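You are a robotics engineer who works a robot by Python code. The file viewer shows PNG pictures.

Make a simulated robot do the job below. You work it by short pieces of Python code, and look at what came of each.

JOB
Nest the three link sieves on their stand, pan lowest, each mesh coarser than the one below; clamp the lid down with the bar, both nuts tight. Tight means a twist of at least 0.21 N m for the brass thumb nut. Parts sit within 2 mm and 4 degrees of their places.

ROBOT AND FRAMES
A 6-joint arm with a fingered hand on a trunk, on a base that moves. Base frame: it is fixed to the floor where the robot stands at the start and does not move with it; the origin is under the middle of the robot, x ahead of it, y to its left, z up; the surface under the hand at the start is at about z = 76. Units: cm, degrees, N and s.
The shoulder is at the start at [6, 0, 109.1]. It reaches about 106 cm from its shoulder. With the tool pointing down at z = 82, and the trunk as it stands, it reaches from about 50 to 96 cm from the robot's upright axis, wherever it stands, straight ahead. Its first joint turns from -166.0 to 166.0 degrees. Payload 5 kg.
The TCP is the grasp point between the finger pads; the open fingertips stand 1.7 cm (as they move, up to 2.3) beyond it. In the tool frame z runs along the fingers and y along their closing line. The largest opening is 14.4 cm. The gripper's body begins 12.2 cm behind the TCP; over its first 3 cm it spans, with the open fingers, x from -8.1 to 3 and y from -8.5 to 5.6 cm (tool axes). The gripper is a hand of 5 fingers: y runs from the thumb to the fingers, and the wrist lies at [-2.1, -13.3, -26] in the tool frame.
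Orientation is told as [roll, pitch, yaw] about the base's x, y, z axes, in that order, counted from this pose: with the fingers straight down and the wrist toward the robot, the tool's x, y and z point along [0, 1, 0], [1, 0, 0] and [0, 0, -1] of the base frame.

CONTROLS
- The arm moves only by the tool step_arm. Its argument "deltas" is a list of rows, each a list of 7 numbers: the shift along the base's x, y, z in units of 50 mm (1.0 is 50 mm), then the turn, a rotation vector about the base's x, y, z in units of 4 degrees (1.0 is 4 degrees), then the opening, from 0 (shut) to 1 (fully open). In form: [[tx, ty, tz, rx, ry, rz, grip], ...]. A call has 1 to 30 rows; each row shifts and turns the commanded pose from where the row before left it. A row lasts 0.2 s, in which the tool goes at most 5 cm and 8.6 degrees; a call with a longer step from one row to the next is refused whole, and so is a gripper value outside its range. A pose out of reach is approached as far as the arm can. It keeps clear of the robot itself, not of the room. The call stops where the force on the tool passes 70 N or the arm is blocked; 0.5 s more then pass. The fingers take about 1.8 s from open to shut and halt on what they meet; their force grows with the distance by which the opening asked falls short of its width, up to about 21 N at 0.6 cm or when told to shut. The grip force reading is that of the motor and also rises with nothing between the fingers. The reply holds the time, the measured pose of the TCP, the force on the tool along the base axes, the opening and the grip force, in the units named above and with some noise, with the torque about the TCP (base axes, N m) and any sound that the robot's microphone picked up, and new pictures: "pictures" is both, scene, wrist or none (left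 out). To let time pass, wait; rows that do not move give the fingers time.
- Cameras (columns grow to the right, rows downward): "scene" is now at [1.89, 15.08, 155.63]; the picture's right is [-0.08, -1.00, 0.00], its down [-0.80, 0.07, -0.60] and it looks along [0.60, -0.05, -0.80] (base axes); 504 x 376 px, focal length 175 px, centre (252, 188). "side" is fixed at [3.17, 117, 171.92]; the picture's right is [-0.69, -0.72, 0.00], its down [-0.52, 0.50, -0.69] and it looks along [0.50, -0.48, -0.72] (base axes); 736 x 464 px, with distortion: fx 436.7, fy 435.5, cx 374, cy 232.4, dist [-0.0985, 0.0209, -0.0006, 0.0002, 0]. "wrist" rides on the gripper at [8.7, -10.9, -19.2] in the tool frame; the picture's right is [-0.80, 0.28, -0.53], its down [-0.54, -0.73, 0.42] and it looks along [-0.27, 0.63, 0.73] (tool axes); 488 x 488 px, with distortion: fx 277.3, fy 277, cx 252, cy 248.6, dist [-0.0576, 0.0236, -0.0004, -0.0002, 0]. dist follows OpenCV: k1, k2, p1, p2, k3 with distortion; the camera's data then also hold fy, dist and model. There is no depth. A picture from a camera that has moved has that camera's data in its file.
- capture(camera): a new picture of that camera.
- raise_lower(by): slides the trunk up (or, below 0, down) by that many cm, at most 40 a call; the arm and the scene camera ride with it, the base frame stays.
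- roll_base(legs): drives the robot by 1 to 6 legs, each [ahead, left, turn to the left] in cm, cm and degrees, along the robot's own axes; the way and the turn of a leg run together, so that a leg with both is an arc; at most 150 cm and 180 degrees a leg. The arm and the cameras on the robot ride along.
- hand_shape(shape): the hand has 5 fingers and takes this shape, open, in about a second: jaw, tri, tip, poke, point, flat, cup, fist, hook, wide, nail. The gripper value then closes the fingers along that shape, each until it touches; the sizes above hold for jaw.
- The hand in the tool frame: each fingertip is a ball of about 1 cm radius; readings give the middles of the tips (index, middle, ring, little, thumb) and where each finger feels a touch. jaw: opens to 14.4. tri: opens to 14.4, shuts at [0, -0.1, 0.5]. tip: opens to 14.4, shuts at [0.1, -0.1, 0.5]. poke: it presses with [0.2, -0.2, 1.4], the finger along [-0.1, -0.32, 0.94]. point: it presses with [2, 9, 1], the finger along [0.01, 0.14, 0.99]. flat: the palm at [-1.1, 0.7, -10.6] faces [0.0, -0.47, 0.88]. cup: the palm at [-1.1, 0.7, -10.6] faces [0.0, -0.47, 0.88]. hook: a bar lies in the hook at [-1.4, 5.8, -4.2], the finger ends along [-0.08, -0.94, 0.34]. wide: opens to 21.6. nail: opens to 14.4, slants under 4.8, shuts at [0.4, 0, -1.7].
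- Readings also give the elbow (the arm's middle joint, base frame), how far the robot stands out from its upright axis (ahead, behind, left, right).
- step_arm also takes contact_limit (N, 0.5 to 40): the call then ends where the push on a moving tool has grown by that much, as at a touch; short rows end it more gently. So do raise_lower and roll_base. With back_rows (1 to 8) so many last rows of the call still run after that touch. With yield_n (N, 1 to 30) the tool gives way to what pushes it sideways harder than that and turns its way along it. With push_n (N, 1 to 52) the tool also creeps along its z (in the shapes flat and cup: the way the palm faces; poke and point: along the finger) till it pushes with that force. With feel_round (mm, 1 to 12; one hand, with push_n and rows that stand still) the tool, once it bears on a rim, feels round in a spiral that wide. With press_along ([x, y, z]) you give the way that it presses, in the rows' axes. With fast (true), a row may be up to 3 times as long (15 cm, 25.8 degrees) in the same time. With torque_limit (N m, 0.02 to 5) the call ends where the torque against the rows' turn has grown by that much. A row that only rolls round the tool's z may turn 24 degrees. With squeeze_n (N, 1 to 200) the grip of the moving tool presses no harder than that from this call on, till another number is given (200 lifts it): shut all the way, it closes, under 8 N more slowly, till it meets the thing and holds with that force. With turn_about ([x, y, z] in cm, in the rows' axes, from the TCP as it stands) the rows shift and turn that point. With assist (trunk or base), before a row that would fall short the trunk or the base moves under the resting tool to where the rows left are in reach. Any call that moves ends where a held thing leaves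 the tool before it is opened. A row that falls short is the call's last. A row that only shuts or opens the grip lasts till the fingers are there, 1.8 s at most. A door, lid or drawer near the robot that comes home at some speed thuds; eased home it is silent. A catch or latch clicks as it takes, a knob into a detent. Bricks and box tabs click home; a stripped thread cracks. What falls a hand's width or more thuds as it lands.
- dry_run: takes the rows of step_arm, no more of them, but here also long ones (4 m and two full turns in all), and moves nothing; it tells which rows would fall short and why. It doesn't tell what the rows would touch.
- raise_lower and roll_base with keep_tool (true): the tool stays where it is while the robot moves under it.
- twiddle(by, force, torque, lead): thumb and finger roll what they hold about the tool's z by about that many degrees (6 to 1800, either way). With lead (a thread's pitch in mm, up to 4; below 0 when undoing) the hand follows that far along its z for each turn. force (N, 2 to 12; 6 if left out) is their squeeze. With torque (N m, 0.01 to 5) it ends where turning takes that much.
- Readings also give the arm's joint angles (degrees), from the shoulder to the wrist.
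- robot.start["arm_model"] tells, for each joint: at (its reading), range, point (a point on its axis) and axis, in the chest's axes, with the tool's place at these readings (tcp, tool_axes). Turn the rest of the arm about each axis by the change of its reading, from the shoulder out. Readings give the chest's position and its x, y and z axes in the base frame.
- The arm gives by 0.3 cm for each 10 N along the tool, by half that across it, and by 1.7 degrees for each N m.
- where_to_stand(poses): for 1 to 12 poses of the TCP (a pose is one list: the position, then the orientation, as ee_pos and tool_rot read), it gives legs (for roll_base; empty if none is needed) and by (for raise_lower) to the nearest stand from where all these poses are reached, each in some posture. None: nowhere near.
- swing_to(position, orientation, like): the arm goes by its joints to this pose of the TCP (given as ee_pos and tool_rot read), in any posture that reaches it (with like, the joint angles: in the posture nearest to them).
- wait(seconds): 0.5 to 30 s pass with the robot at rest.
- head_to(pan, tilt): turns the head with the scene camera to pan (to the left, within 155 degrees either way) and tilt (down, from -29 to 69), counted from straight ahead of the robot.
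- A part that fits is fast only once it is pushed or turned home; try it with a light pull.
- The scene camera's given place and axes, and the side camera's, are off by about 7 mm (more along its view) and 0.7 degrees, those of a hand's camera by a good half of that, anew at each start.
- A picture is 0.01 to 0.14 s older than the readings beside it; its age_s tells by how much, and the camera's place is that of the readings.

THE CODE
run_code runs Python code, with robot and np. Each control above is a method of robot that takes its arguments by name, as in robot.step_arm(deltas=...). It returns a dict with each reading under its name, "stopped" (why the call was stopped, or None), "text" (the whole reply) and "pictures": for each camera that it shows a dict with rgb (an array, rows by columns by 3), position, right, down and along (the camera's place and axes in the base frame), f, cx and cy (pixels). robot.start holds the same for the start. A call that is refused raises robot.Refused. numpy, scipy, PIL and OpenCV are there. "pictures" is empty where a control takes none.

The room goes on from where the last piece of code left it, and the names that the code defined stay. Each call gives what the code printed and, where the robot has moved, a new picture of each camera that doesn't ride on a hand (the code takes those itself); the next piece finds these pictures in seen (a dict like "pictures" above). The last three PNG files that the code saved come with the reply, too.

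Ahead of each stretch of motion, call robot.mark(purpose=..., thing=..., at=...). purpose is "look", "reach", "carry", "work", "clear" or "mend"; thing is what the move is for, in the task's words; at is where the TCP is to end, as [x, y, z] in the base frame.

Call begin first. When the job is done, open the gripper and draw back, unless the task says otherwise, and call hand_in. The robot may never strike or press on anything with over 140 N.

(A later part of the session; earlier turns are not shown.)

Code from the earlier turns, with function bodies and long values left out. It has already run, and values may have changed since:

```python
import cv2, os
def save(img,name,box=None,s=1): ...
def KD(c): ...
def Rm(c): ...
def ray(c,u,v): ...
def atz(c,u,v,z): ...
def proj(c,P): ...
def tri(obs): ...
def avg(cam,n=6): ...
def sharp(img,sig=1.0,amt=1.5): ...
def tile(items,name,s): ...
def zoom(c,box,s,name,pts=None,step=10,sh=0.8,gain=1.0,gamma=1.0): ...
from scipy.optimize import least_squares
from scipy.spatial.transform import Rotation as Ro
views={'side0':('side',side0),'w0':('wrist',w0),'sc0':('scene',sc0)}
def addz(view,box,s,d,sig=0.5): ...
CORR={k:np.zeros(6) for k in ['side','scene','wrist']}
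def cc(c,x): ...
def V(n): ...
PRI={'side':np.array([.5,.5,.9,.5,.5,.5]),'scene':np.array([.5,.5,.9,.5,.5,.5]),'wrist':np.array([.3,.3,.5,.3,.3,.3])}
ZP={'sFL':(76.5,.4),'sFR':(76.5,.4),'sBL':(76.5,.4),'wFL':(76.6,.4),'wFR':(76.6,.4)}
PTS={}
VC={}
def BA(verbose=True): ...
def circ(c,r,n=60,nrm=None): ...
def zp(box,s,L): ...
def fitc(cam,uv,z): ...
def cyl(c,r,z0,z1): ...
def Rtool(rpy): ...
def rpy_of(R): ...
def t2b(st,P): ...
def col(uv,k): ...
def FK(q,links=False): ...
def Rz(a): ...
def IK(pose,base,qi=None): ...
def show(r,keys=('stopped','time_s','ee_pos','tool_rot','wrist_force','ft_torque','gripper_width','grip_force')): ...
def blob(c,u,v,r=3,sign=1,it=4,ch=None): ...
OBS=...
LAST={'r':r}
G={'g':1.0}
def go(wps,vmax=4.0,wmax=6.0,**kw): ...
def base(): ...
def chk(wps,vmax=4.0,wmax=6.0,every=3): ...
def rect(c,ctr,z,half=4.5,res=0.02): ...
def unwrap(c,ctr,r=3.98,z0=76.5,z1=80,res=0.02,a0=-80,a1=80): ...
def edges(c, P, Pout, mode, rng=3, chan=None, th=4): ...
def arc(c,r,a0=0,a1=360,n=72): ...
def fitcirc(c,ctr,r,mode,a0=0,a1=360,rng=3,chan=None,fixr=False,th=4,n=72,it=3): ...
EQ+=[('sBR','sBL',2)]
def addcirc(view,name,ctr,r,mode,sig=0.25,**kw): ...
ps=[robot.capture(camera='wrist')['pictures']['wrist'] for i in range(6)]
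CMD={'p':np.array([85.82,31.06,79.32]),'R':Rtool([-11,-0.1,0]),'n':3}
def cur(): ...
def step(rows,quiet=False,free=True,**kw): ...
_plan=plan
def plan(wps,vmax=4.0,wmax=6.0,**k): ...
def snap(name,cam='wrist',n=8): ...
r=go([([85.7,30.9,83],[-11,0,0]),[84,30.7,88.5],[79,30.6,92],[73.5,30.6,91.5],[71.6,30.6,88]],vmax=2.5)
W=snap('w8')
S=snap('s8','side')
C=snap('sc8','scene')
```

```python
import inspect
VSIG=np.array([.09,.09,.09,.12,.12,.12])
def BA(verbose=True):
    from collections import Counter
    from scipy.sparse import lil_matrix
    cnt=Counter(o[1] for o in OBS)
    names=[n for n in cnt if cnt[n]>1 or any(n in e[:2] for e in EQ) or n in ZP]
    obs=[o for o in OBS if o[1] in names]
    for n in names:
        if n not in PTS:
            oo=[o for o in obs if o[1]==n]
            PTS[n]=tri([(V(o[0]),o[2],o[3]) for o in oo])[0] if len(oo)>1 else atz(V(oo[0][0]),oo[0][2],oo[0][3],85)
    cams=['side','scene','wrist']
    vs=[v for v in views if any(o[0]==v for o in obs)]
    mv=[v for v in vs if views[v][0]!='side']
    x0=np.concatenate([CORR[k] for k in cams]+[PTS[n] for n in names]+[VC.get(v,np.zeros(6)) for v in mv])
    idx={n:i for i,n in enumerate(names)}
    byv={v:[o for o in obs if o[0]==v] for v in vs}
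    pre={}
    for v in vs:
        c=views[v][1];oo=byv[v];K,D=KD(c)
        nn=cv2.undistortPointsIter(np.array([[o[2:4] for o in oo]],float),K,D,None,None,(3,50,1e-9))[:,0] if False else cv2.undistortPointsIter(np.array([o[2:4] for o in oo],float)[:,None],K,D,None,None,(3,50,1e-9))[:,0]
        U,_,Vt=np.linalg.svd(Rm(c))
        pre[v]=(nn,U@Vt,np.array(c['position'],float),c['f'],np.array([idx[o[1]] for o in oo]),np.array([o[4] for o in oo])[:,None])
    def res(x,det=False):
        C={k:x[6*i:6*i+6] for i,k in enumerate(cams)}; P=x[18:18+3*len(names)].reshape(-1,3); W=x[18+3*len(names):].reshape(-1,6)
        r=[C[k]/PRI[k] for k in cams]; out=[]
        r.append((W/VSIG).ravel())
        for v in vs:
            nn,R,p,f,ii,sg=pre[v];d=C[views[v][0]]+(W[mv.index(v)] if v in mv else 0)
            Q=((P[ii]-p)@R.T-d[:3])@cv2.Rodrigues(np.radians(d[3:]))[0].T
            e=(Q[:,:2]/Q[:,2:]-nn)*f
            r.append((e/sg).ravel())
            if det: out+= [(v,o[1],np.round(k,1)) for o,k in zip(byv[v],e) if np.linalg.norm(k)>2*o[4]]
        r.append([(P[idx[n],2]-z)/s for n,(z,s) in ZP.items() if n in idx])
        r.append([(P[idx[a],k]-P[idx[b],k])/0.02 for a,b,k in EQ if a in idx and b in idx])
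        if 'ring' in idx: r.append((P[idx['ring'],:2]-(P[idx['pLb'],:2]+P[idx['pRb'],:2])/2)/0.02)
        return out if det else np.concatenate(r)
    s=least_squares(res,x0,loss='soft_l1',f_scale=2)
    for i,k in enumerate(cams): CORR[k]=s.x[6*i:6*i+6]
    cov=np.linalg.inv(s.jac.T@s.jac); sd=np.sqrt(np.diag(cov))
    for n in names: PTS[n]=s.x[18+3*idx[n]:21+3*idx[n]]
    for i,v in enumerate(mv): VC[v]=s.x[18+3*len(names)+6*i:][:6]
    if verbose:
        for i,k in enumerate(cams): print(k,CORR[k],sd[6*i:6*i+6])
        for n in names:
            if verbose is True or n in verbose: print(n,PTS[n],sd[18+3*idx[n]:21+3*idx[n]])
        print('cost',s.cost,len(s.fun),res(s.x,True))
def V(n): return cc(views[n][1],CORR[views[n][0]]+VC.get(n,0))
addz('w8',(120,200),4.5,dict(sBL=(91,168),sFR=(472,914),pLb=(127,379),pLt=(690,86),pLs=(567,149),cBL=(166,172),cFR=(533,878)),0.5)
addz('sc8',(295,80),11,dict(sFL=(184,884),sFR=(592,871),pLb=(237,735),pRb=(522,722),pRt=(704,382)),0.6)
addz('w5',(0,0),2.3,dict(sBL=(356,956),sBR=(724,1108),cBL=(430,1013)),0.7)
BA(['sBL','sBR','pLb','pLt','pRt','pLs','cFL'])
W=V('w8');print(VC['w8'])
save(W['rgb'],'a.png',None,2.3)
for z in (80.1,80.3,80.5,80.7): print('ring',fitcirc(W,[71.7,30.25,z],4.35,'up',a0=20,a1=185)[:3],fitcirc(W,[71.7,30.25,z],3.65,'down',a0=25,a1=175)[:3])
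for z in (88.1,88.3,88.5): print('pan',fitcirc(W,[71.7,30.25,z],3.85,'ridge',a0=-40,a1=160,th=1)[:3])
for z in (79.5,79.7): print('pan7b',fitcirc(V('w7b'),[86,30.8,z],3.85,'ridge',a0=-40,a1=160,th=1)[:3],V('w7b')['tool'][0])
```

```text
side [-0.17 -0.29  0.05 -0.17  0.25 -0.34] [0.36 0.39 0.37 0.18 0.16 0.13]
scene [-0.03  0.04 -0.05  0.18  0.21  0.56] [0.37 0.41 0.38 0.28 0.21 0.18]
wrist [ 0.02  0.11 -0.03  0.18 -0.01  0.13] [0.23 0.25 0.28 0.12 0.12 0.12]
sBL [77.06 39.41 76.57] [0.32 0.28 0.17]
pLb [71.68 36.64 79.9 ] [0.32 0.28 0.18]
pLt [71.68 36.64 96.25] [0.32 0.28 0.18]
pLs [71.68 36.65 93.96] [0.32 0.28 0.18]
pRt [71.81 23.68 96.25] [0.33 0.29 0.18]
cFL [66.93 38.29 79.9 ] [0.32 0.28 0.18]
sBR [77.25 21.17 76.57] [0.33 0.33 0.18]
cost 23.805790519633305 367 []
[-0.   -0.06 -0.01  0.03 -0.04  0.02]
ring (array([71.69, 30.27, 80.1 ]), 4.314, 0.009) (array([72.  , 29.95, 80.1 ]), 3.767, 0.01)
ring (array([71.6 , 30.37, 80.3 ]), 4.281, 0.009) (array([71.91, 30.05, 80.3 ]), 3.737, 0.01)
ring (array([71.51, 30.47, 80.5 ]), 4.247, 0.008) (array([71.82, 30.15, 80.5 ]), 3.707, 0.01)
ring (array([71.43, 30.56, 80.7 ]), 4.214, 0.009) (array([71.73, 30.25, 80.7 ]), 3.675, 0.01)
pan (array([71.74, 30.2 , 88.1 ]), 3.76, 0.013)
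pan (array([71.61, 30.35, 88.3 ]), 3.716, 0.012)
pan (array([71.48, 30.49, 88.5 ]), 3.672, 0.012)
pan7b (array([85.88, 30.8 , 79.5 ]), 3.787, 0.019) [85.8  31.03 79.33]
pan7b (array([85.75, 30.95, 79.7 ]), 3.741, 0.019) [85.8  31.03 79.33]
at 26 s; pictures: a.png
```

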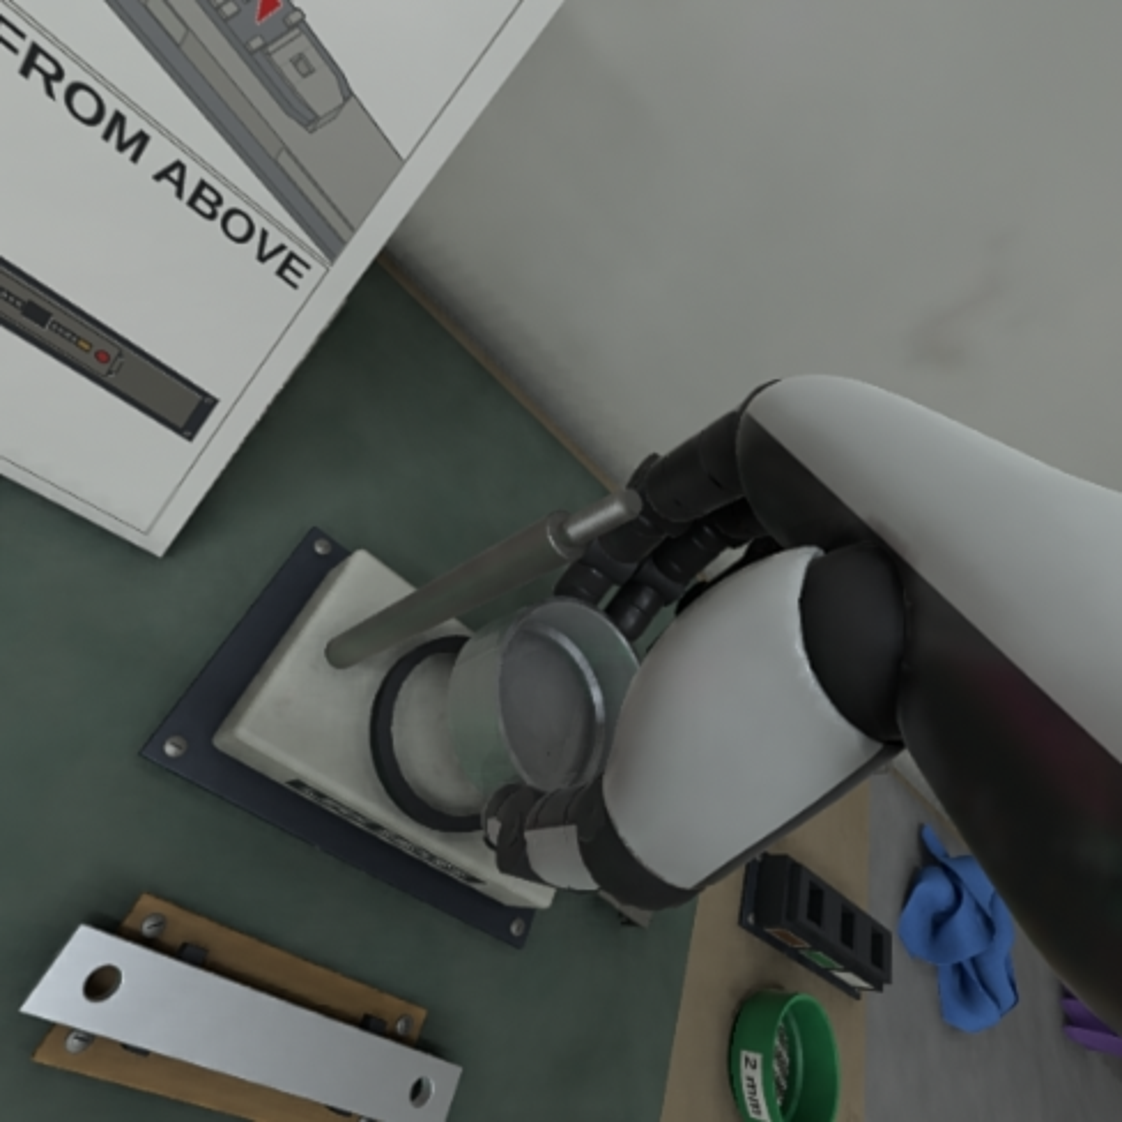

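```python
def arc3(x,r,dz,a0,a1,n=40):
    Rr=Ro.from_rotvec([x[3],x[4],0],degrees=True).as_matrix()
    return np.array(x[:3])+arc([0,0,dz],r,a0,a1,n)@Rr.T
def fitpose(c,x,curves,free=(0,1,2,3,4),it=3,rng=3,prior=None,freec=()):
    # curves: [r,dz,a0,a1,mode,th]; freec: list of (curve index, 0 or 1)
    x=np.array(x,float);curves=[list(k) for k in curves];free=list(free)
    for k in range(it):
        E=[]
        for r_,dz,a0,a1,mode,th in curves:
            n=max(10,int(abs(a1-a0)/4))
            uv,ok=edges(c,arc3(x,r_,dz,a0,a1,n),arc3(x,r_+.1,dz,a0,a1,n),mode,rng if k==0 else 1.5,None,th)
            E.append(np.array([ray(c,u,v) for u,v in uv[ok]]).reshape(-1,3));
        def f(y):
            z=x.copy();z[free]=y[:len(free)];cv=[list(q) for q in curves]
            for j,(a,b) in enumerate(freec): cv[a][b]=y[len(free)+j]
            Rr=Ro.from_rotvec([z[3],z[4],0],degrees=True).as_matrix();o=(np.array(c['position'])-z[:3])@Rr;out=[]
            for D,q in zip(E,cv):
                d=D@Rr;P=o+d*((q[1]-o[2])/d[:,2])[:,None];out.append((np.hypot(P[:,0],P[:,1])-q[0])/0.03)
            if prior: out.append([(z[i]-m)/s for i,(m,s) in prior.items()])
            return np.concatenate(out)
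        s=least_squares(f,np.concatenate([x[free],[curves[a][b] for a,b in freec]]),loss='cauchy')
        x[free]=s.x[:len(free)]
        for j,(a,b) in enumerate(freec): curves[a][b]=s.x[len(free)+j]
    return x,curves,round(float(np.median(np.abs(s.fun))*0.03),3),[len(e) for e in E]
def ov(c,x,curves): return sum([col(proj(c,arc3(x,q[0],q[1],q[2],q[3])),i%4) for i,q in enumerate(curves)],[])
cv0=[[3.87,0,-45,170,'ridge',1],[4.0,-2.95,80,175,'col',1],[3.55,-2.5,-40,10,'ridge',1]]
x6,cv1,e,n=fitpose(V('w6'),[85.8,30.8,79.65,0,0],cv0,free=(0,1),freec=[(0,0),(1,1),(2,1)]);print(x6,cv1,e,n)
print(fitpose(V('w6'),x6,cv1)[::2])
x7,_,e,n=fitpose(V('w7b'),[85.9,30.85,79.65,0,0],cv1);print(x7,e,n)
x8,_,e,n=fitpose(V('w8'),[71.7,30.3,88.25,0,0],cv1);print(x8,e,n)
save(np.hstack([zoom(V(v),(185,245,290,365),5,None,ov(V(v),x,cv1),gamma=0.7) for v,x in(('w6',x6),('w7b',x7),('w8',x8))]),'a.png')
```

```text
[85.73 30.8  79.65  0.    0.  ] [[np.float64(3.9225749984861906), 0, -45, 170, 'ridge', 1], [4.0, np.float64(-2.7921758095603204), 80, 175, 'col', 1], [3.55, np.float64(-2.800388551681053), -40, 10, 'ridge', 1]] 0.009 [37, 23, 12]
(array([85.72, 30.8 , 79.67, -0.3 ,  0.21]), 0.009)
[85.97 30.79 79.59 -0.35  0.26] 0.01 [31, 23, 12]
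[72.52 29.44 86.92  0.02 -1.9 ] 0.01 [52, 9, 12]
at 26 s; pictures: a.png
```

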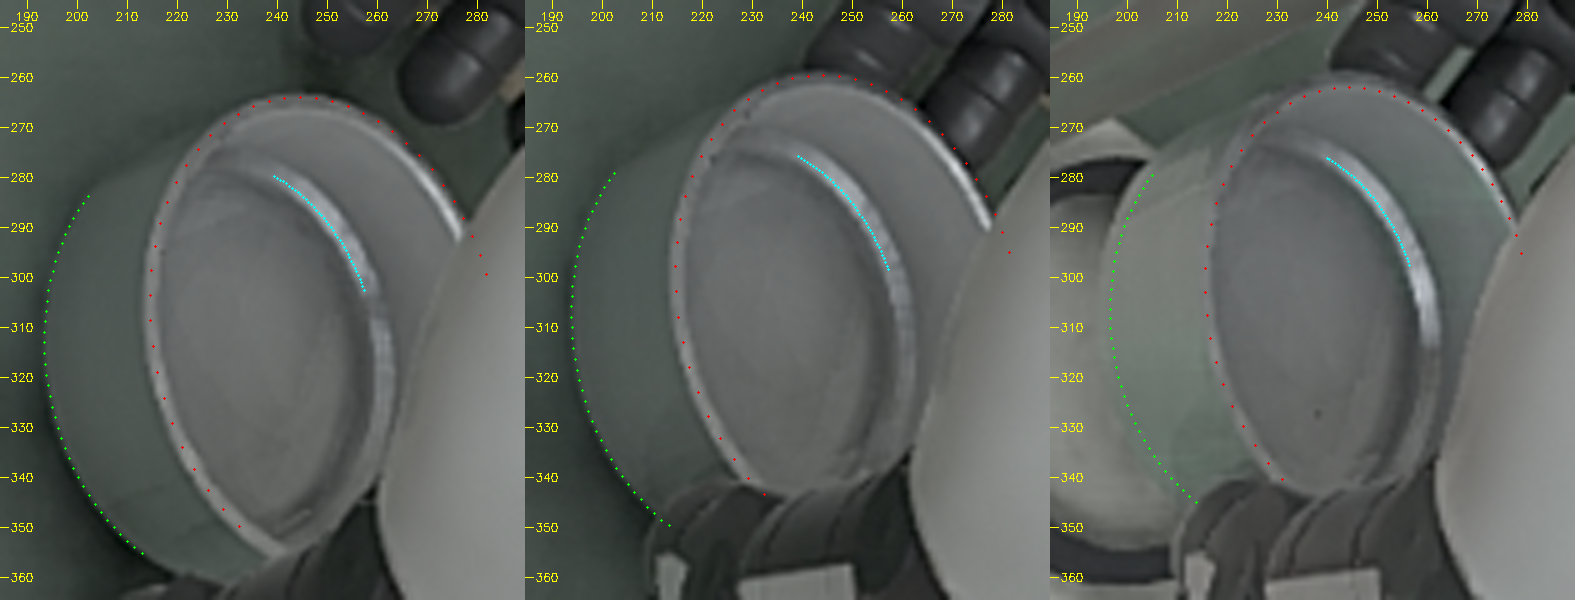

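```python
robot.mark(purpose='carry',thing='pan',at=[71.56,30.5,83.2])
r=go([([71.56,30.5,85.5],[-11,0,0]),[71.56,30.5,82.9]],vmax=0.5,contact_limit=4)
print(r['text'])
W=snap('w9');S=snap('s9','side');C=snap('sc9','scene')
zoom(W,(120,140,380,440),3.6,'a.png',gamma=0.7)
zoom(S,(385,110,485,220),9,'b.png')
zoom(C,(295,90,375,170),11,'c.png')
```

```text
{'stopped': "stopped in row 13: the force on the tool changed by as much as was asked; the commanded pose now lies on the row's line, as far along as the tool got", 'time_s': 29.1, 'ee_pos': [71.54, 30.47, 83.45], 'tool_rot': [-11.0, 0.1, 0.2], 'wrist_force': [-0.7, 1.2, 0.1], 'ft_torque': [0.0, -0.03, 0.01], 'gripper_width': 7.07, 'grip_force': 14.1}
  dev [-0.02 -0.03  0.55] [-0.   0.1  0.2] est [71.54 30.47 83.45] [-11.    0.1   0.2] {'touch': [[0.59, 3.93, 0.62], [-1.53, 4.05, 0.52], None, None, [-0.06, -3.69, 0.39]]}
time_s: 29.1
ee_pos: [71.54, 30.47, 83.45]
tool_rot: [-11.0, 0.1, 0.2]
wrist_force: [-0.7, 1.2, 0.1]
ft_torque: [0.0, -0.03, 0.01]
gripper_width: 7.07
grip_force: 14.1
shape: jaw
fingertips: [[0.93, 4.73, 0.57], [-1.59, 4.85, 0.49], [-3.93, 4.16, 0.0], [-5.99, 4.54, -1.69], [0.04, -4.57, 0.43]]
touch: [[0.59, 3.93, 0.62], [-1.53, 4.05, 0.52], -, -, [-0.06, -3.69, 0.39]]
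joint angles: [27.3, 14.8, 0.0, 98.9, 7.0, 34.2, -50.3]
elbow: [23.38, 50.78, 122.75]
joints allow a turn about the tool's z of: [0.0, -90.0]
trunk travel left (down, up): [-30.1, 28.9]
robot x, y, heading: [5.59, 56.63, 0.5]
stands out: [75.1, 31.9, 31.9, 33.8]
chest position: [5.89, 56.56, 89.3]
chest axes: [[0.9999, 0.0124, -0.001], [-0.0124, 0.9999, 0.0002], [0.001, -0.0002, 1.0]]
head pan, tilt: [-4.8, 53.2]
stopped in row 13: the force on the tool changed by as much as was asked; the commanded pose now lies on the row's line, as far along as the tool got
at 29 s; pictures: scene, side, a.png, b.png, c.png
```

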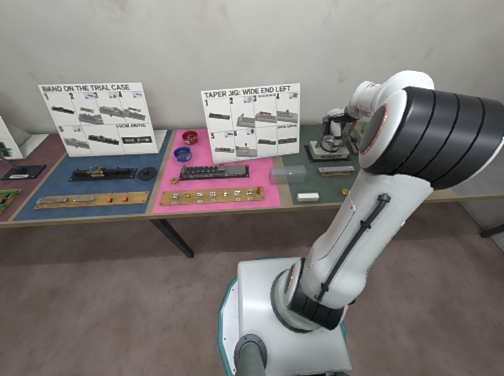

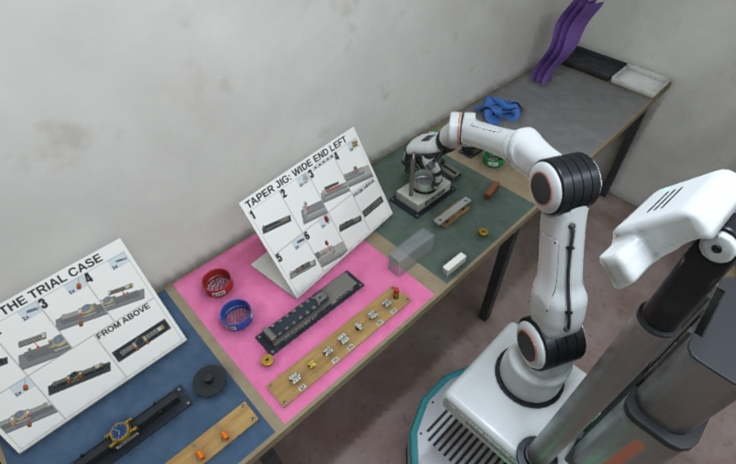

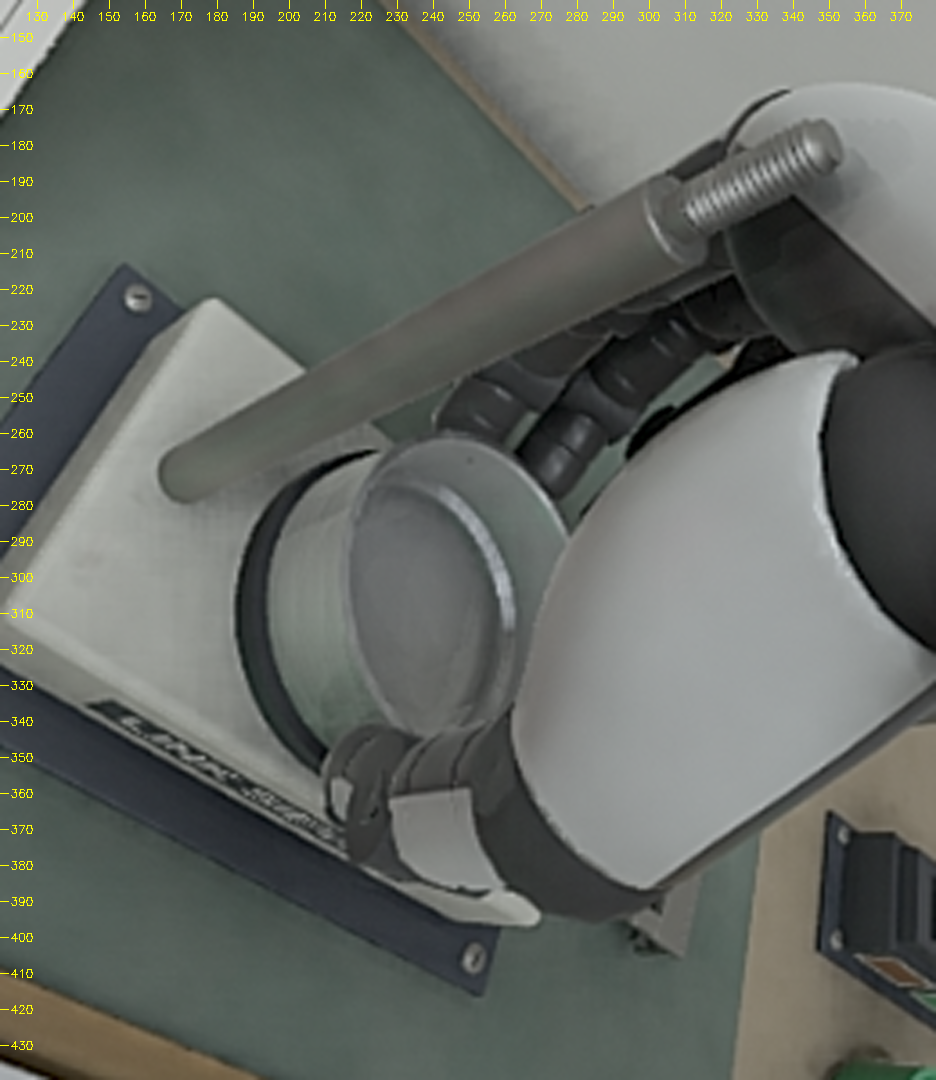

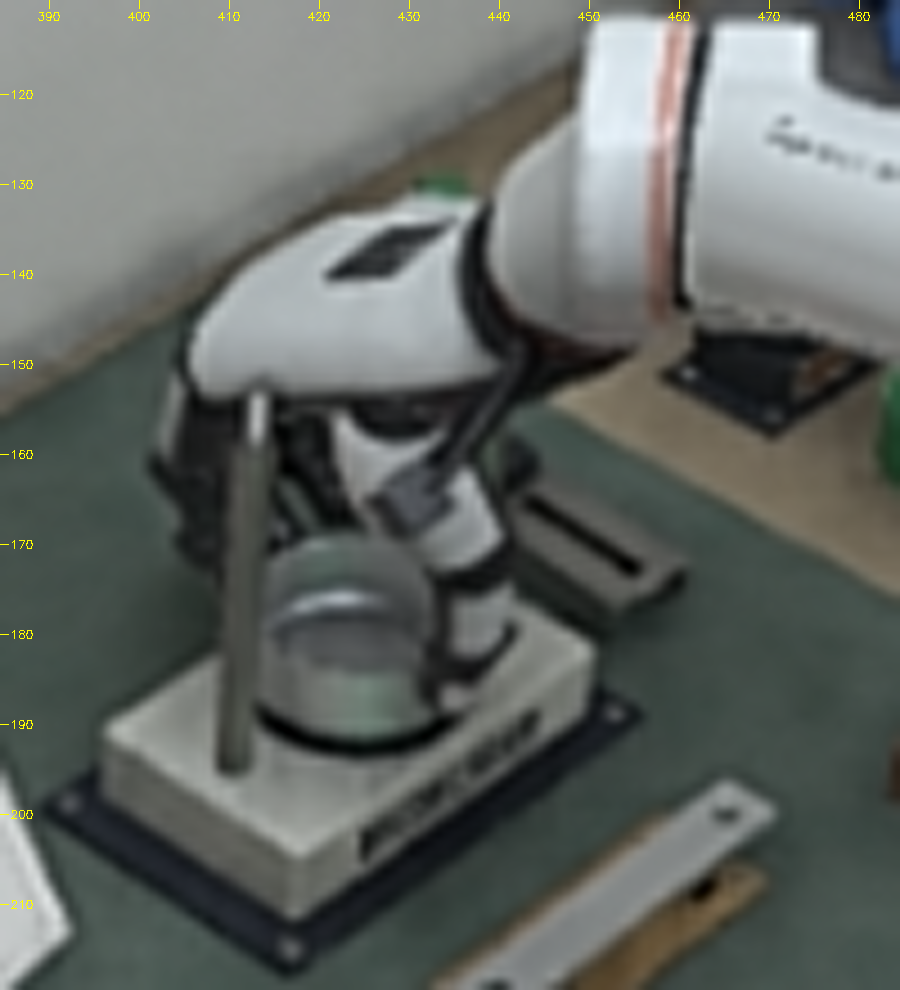

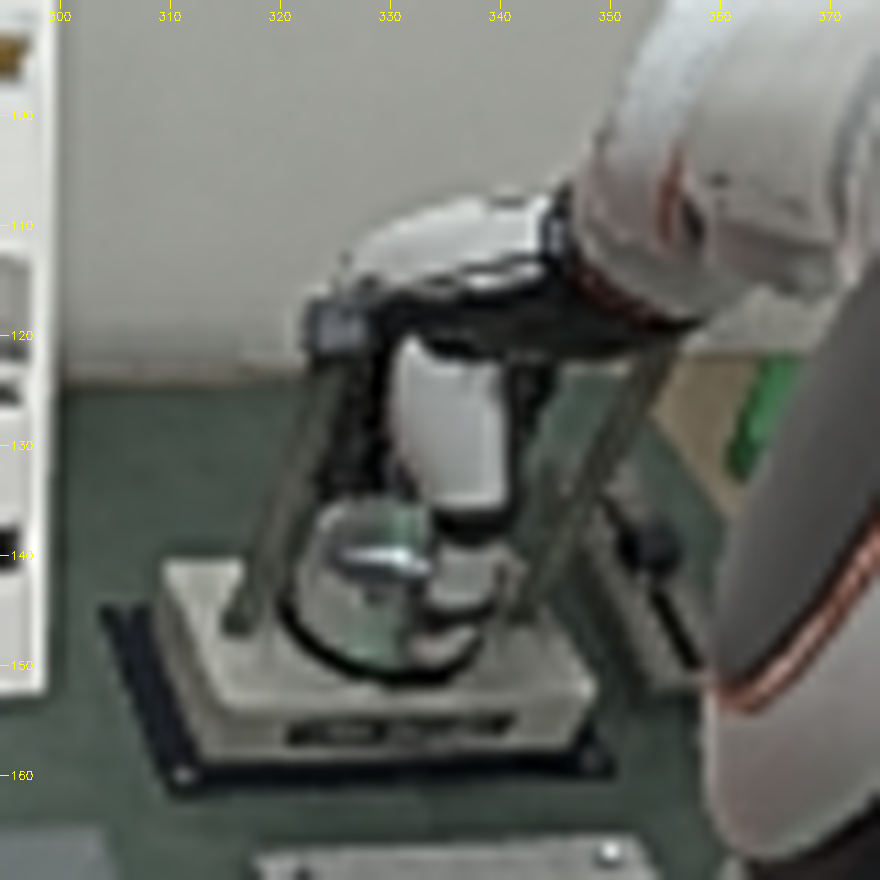

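```python
robot.mark(purpose='work',thing='pan',at=[71.54,30.47,83.15])
r=step([[0,0,-0.02,0,0,0,0.45]]*3+[[0,0,0,0,0,0,0.45]]*2,free=False)
W=snap('w10')
addz('w9',(120,140),3.6,dict(sBL=(138,297),sFR=(475,957),pLb=(186,473),pLt=(818,144),pLs=(690,215),cBL=(216,297),cFR=(541,924)),0.6)
BA(['pLb','pLt','pRt','pLs','cFL'])
W=V('w9')
print('ring',fitcirc(W,[71.7,30.25,79.9],4.35,'up',a0=60,a1=170)[:3])
cvp=[[4.0,-2.8,70,170,'down',3],[3.55,-2.8,-40,10,'ridge',1],[3.8,0,-45,10,'ridge',1]]
print(fitpose(W,[71.76,30.2,83.6,0,0],cvp,free=(0,1,2))[::2])
zoom(V('w10'),(160,230,300,380),7,'a.png',gamma=0.7)
```

```text
{'stopped': None, 'time_s': 30.1, 'ee_pos': [71.58, 30.5, 83.39], 'tool_rot': [-11.1, -0.1, 0.0], 'wrist_force': [-1.6, 1.0, 4.4], 'ft_torque': [0.01, -0.08, -0.05], 'gripper_width': 7.08, 'grip_force': 14.2}
  dev [0.04 0.03 0.24] [-0.1 -0.2 -0.2] est [71.54 30.47 83.15] [-11.    0.1   0.2] {'mean force': [-2.04, 1.19, 4.61], 'touch': [[0.59, 3.89, 0.6], [-1.51, 4.0, 0.53], None, None, [-0.15, -3.67, 0.41]]}
side [-0.19 -0.29  0.03 -0.17  0.24 -0.31] [0.36 0.39 0.37 0.18 0.15 0.13]
scene [-0.02  0.05 -0.03  0.17  0.22  0.58] [0.37 0.41 0.38 0.28 0.21 0.18]
wrist [-0.01  0.1  -0.03  0.19 -0.03  0.16] [0.23 0.25 0.28 0.11 0.12 0.11]
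pLb [71.69 36.66 79.91] [0.32 0.27 0.18]
pLt [71.69 36.66 96.22] [0.32 0.27 0.17]
pLs [71.67 36.67 94.07] [0.32 0.27 0.18]
pRt [71.82 23.69 96.22] [0.33 0.29 0.17]
cFL [66.93 38.29 79.9 ] [0.32 0.28 0.18]
cost 38.535277832960325 387 [('w9', 'pLs', array([-2.9,  0.4]))]
ring (array([71.66, 30.31, 79.9 ]), 4.259, 0.007)
(array([71.7 , 30.27, 83.61,  0.  ,  0.  ]), 0.01)
at 30 s; pictures: scene, side, a.png
```

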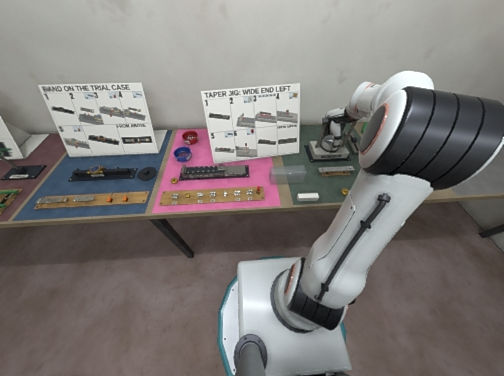

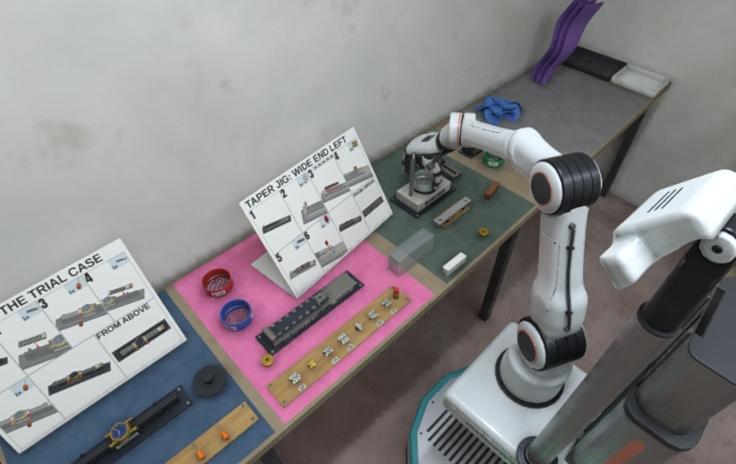

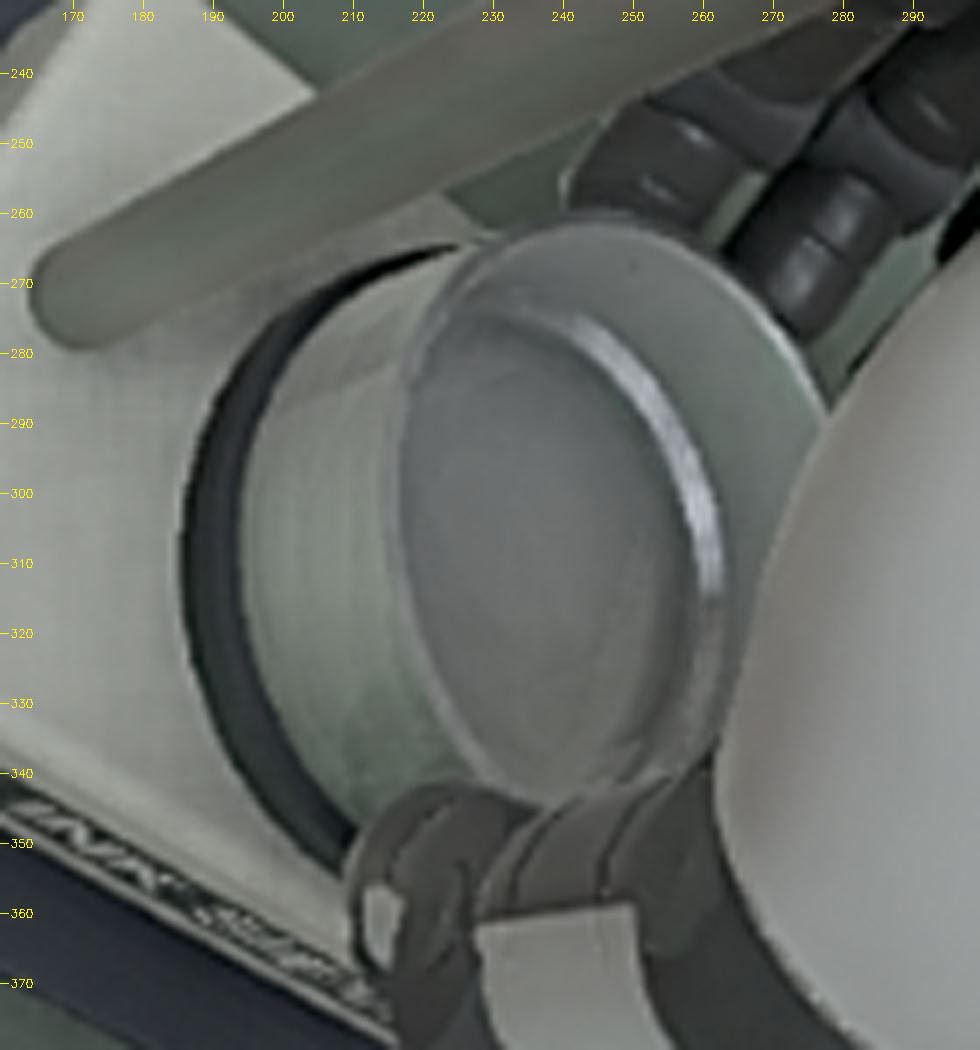

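```python
r=step([[-0.02,0.01,0,0,0,0,0.45]]+[[0,0,0,0,0,0,0.45]]*3,free=False)
```

```text
{'stopped': None, 'time_s': 31.0, 'ee_pos': [71.57, 30.5, 83.4], 'tool_rot': [-11.1, -0.1, 0.0], 'wrist_force': [-1.5, 1.0, 3.5], 'ft_torque': [0.05, -0.07, -0.03], 'gripper_width': 7.08, 'grip_force': 14.1}
  dev [ 0.13 -0.02  0.25] [-0.1 -0.2 -0.2] est [71.44 30.52 83.15] [-11.    0.1   0.2] {'mean force': [-1.34, 0.97, 3.39], 'touch': [[0.57, 3.89, 0.56], [-1.57, 3.95, 0.47], None, None, [-0.06, -3.73, 0.4]]}
at 31 s; pictures: scene, side
```

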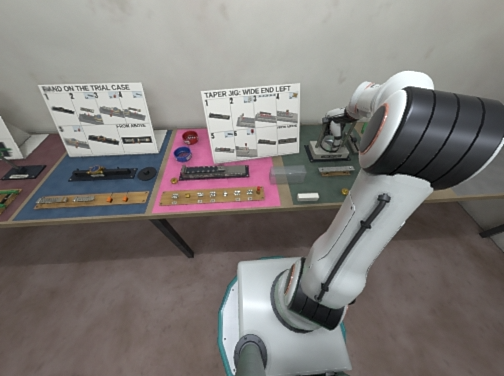

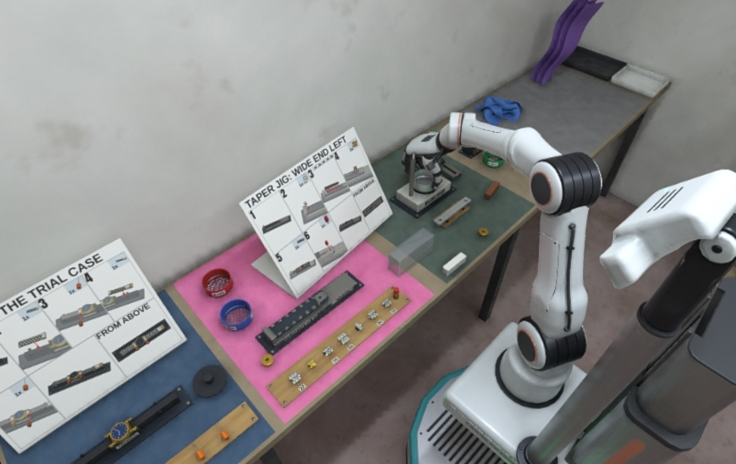

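```python
robot.mark(purpose='clear',thing='pan',at=[71.4,30.4,90])
r=step([[0,0,0.02,0,0,0,0.56],[0,0,0.02,0,0,0,0.64],[0,0,0,0,0,0,0.70],[0,0,0,0,0,0,0.70]],quiet=True)
r=go([([71.4,30.4,90],[-11,0,0],0.72)],vmax=2.2)
W=snap('w11');S=snap('s11','side')
zoom(W,(110,200,290,420),5,'a.png',gamma=0.7)
zoom(S,(385,130,465,220),11,'b.png')
```

```text
{'stopped': None, 'time_s': 34.5, 'ee_pos': [71.46, 30.31, 89.94], 'tool_rot': [-11.0, -0.4, 0.1], 'wrist_force': [-0.2, -0.4, 0.4], 'ft_torque': [-0.02, -0.02, 0.01], 'gripper_width': 10.18, 'grip_force': 0.1}
  dev [ 0.06 -0.09 -0.06] [ 0.  -0.4  0.1] est [71.42 30.37 89.98] [-11.    -0.13   0.03] {}
at 35 s; pictures: scene, side, a.png, b.png
```

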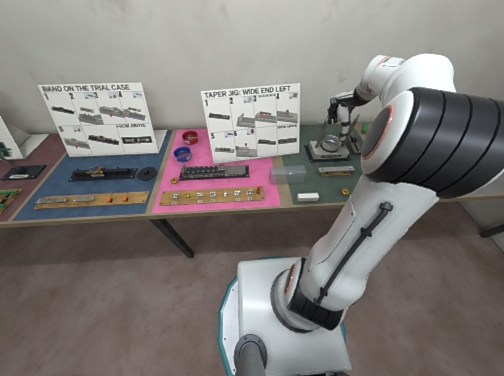

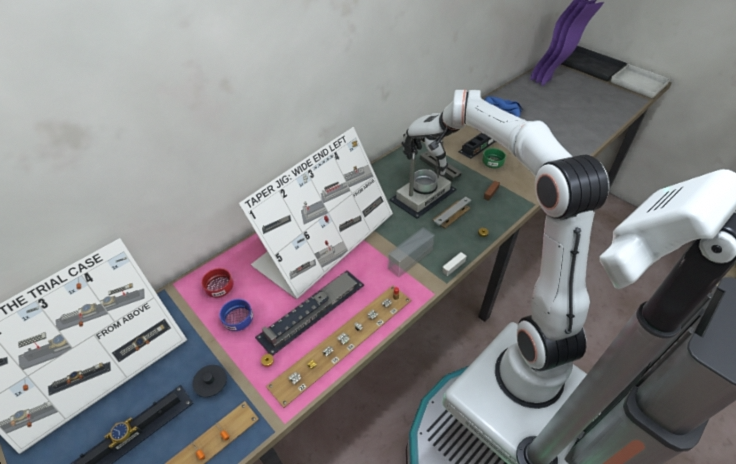

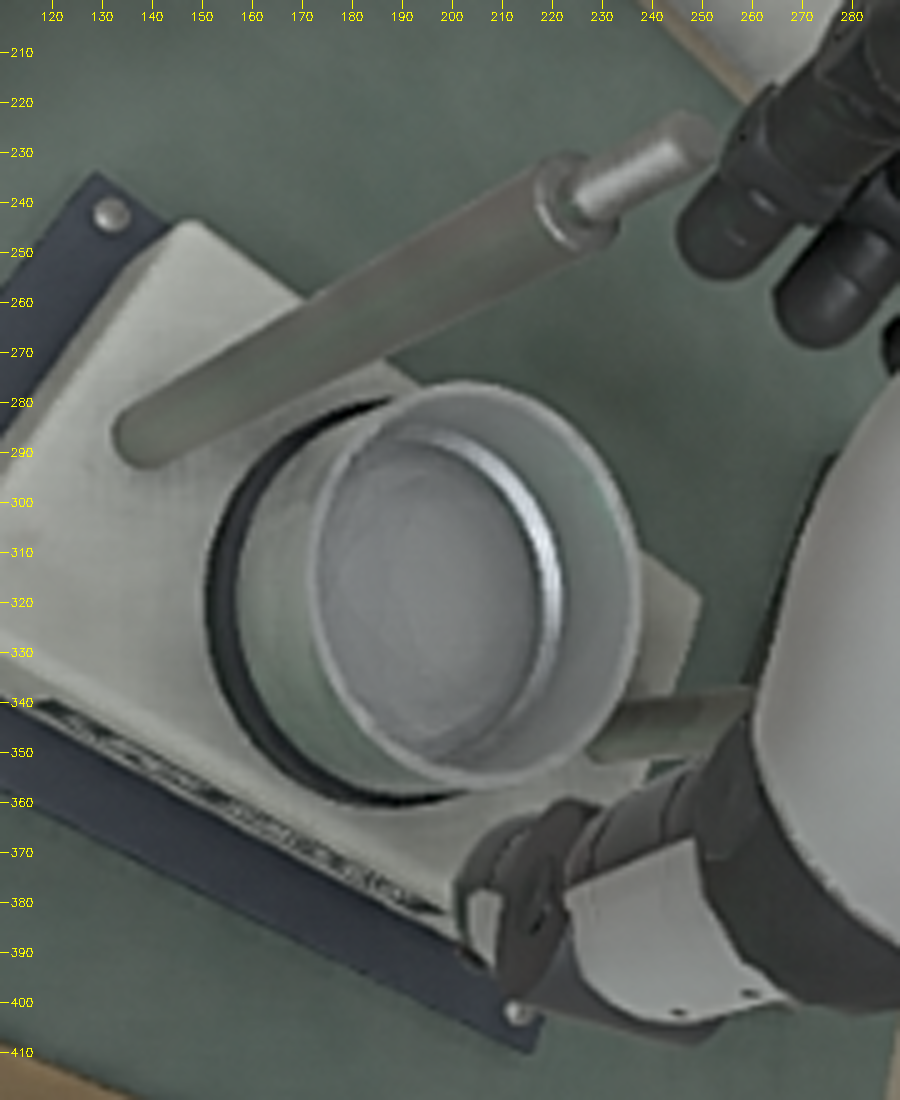

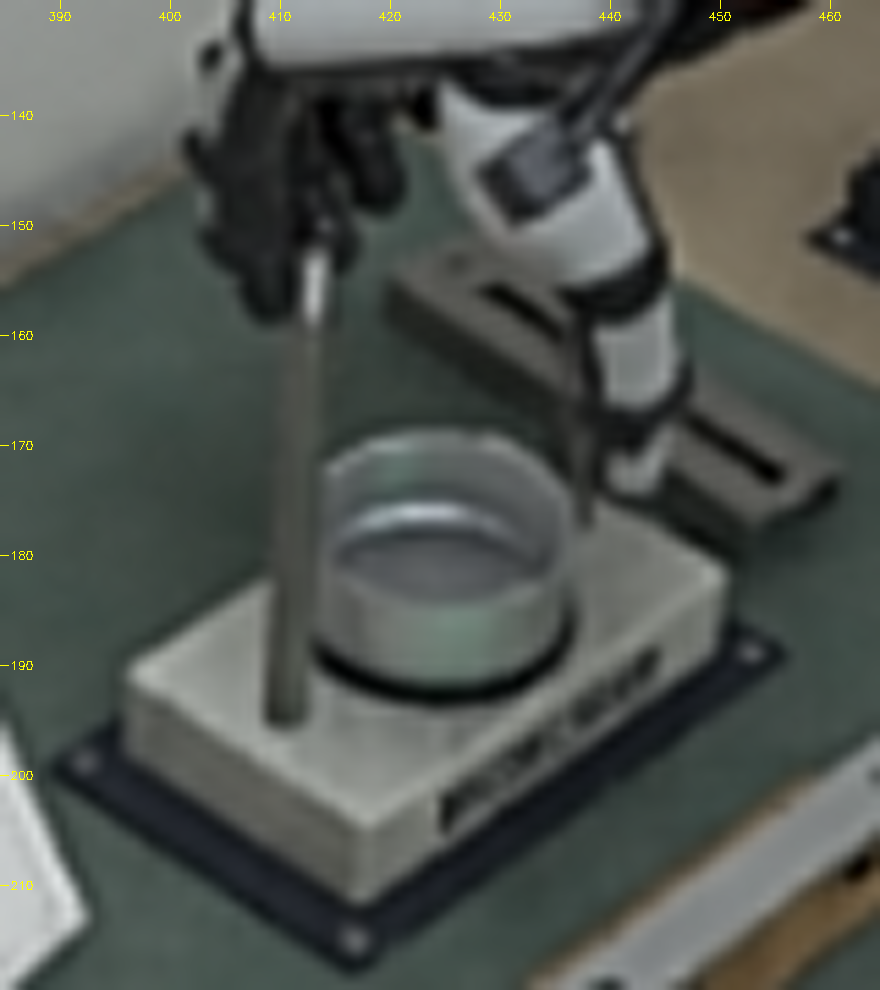

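```python
OBS[:]=[o for o in OBS if not(o[0]=='w9' and o[1]=='pLs')]
addz('w11',(110,200),5,dict(sBL=(112,215),pLb=(146,437),pLt=(688,141),pLs=(577,203),cBL=(190,219),cBR=(704,595)),0.6)
addz('w8',(0,0),2.3,dict(sFL=(175,746),hL=(102,983),hR=(423,1091),b1=(82,923),b2=(20,1008),b4=(462,1066),taBR=(162,557)),0.6)
BA(['pLb','pLt','pRt','pLs','cFL','hL','hR'])
W=V('w11')
print('ring',fitcirc(W,[71.7,30.25,79.9],4.35,'up',a0=40,a1=190)[:3])
cvp=[[4.0,-2.9,50,180,'down',3],[3.55,-2.8,-70,10,'ridge',1],[3.9,0,0,360,'ridge',1]]
x,cv,e,n=fitpose(W,[71.76,30.2,83.6,0,0],cvp,freec=[(0,1),(1,1)]);print(x,cv,e,n)
print('side',fitcirc(V('s11'),[71.76,30.2,83.55],3.9,'ridge',a0=-150,a1=60,th=1,fixr=True)[:3])
# green sieve
for v in ('w3','side0','w1'):
    c=V(v);x,rr,e,uv=fitcirc(c,[66.1,-1.1,79.6],3.85,'ridge',chan=[0,1,0],th=1);print(v,x,rr,e,len(uv))
zoom(V('w3'),(255,400,310,465),10,'a.png',col(proj(V('w3'),cyl([66.1,-1.1],4.0,76.7,79.6)),0))
save(W['rgb'],'b.png',None,2)
```

```text
side [-0.18 -0.28  0.02 -0.17  0.25 -0.32] [0.36 0.39 0.37 0.18 0.15 0.13]
scene [-0.01  0.04 -0.05  0.18  0.22  0.58] [0.37 0.41 0.38 0.28 0.2  0.18]
wrist [ 0.02  0.1  -0.03  0.19  0.01  0.15] [0.22 0.25 0.28 0.11 0.12 0.11]
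pLb [71.71 36.65 79.88] [0.32 0.27 0.18]
pLt [71.71 36.65 96.24] [0.32 0.27 0.17]
pLs [71.71 36.65 93.97] [0.32 0.27 0.17]
pRt [71.84 23.68 96.24] [0.32 0.29 0.17]
hL [58.99 36.96 78.03] [0.32 0.27 0.19]
hR [59.15 24.07 78.03] [0.32 0.28 0.19]
cFL [66.95 38.29 79.88] [0.32 0.28 0.18]
cost 30.854686227315376 417 []
ring (array([71.78, 30.22, 79.9 ]), 4.32, 0.01)
[71.72 30.21 83.58  0.49  0.32] [[4.0, np.float64(-2.782851916936151), 50, 180, 'down', 3], [3.55, np.float64(-2.6439492508088573), -70, 10, 'ridge', 1], [3.9, 0, 0, 360, 'ridge', 1]] 0.012 [32, 20, 90]
side (array([71.7 , 30.21, 83.55]), 3.9, 0.095)
w3 [66.15 -1.48 79.6 ] 3.892 0.024 72
side0 [66.14 -1.61 79.6 ] 3.986 0.048 69
w1 [66.24 -1.83 79.6 ] 3.96 0.056 71
at 35 s; pictures: a.png, b.png
```

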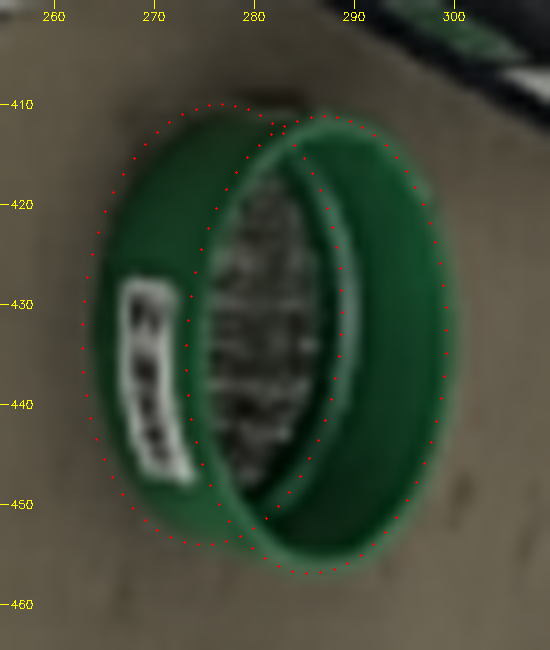

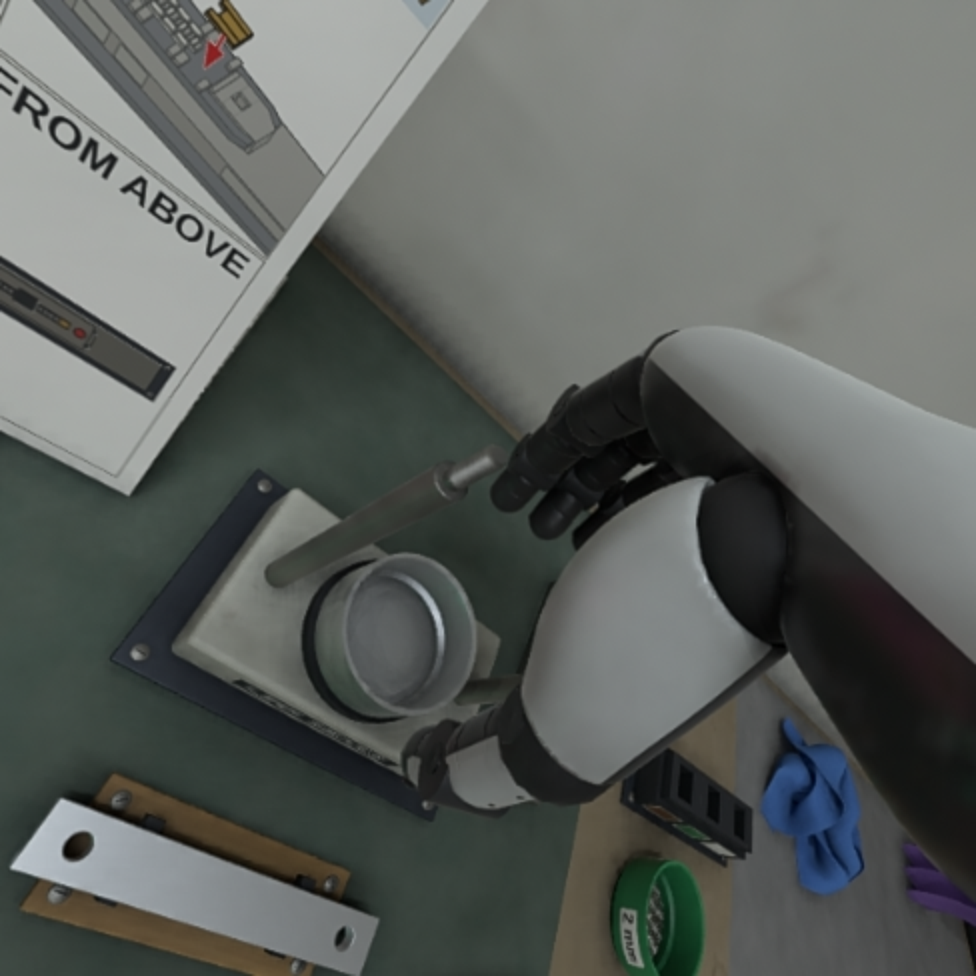

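```python
def topview(c,x0,x1,y0,y1,z,res=0.03,name=None,gain=1.3):
    xs=np.arange(x1,x0,-res);ys=np.arange(y1,y0,-res);X,Y=np.meshgrid(xs,ys,indexing='ij')
    uv=proj(c,np.stack([X.ravel(),Y.ravel(),np.full(X.size,z)],1)).reshape(*X.shape,2).astype(np.float32)
    im=np.clip(cv2.remap(sharp(c['rgb'],1,0.6),uv[...,0],uv[...,1],cv2.INTER_CUBIC)*gain,0,255).astype(np.uint8).copy()
    stp=2 if x1-x0>8 else 1
    for x in range(int(np.ceil(x0/stp))*stp,int(x1)+1,stp):
        a=int((x1-x)/res);cv2.line(im,(0,a),(8,a),(255,255,0),1);cv2.putText(im,str(x),(10,a+4),0,0.4,(255,255,0),1)
    for y in range(int(np.ceil(y0/stp))*stp,int(y1)+1,stp):
        a=int((y1-y)/res);cv2.line(im,(a,0),(a,8),(255,255,0),1);cv2.putText(im,str(y),(a-8,20),0,0.4,(255,255,0),1)
    if name: save(im,name)
    return im
save(np.hstack([topview(V('w11'),58,82,-14,8,76.1),topview(V('side0'),58,82,-14,8,76.1)]),'a.png')
```

```text
at 35 s; pictures: a.png
```

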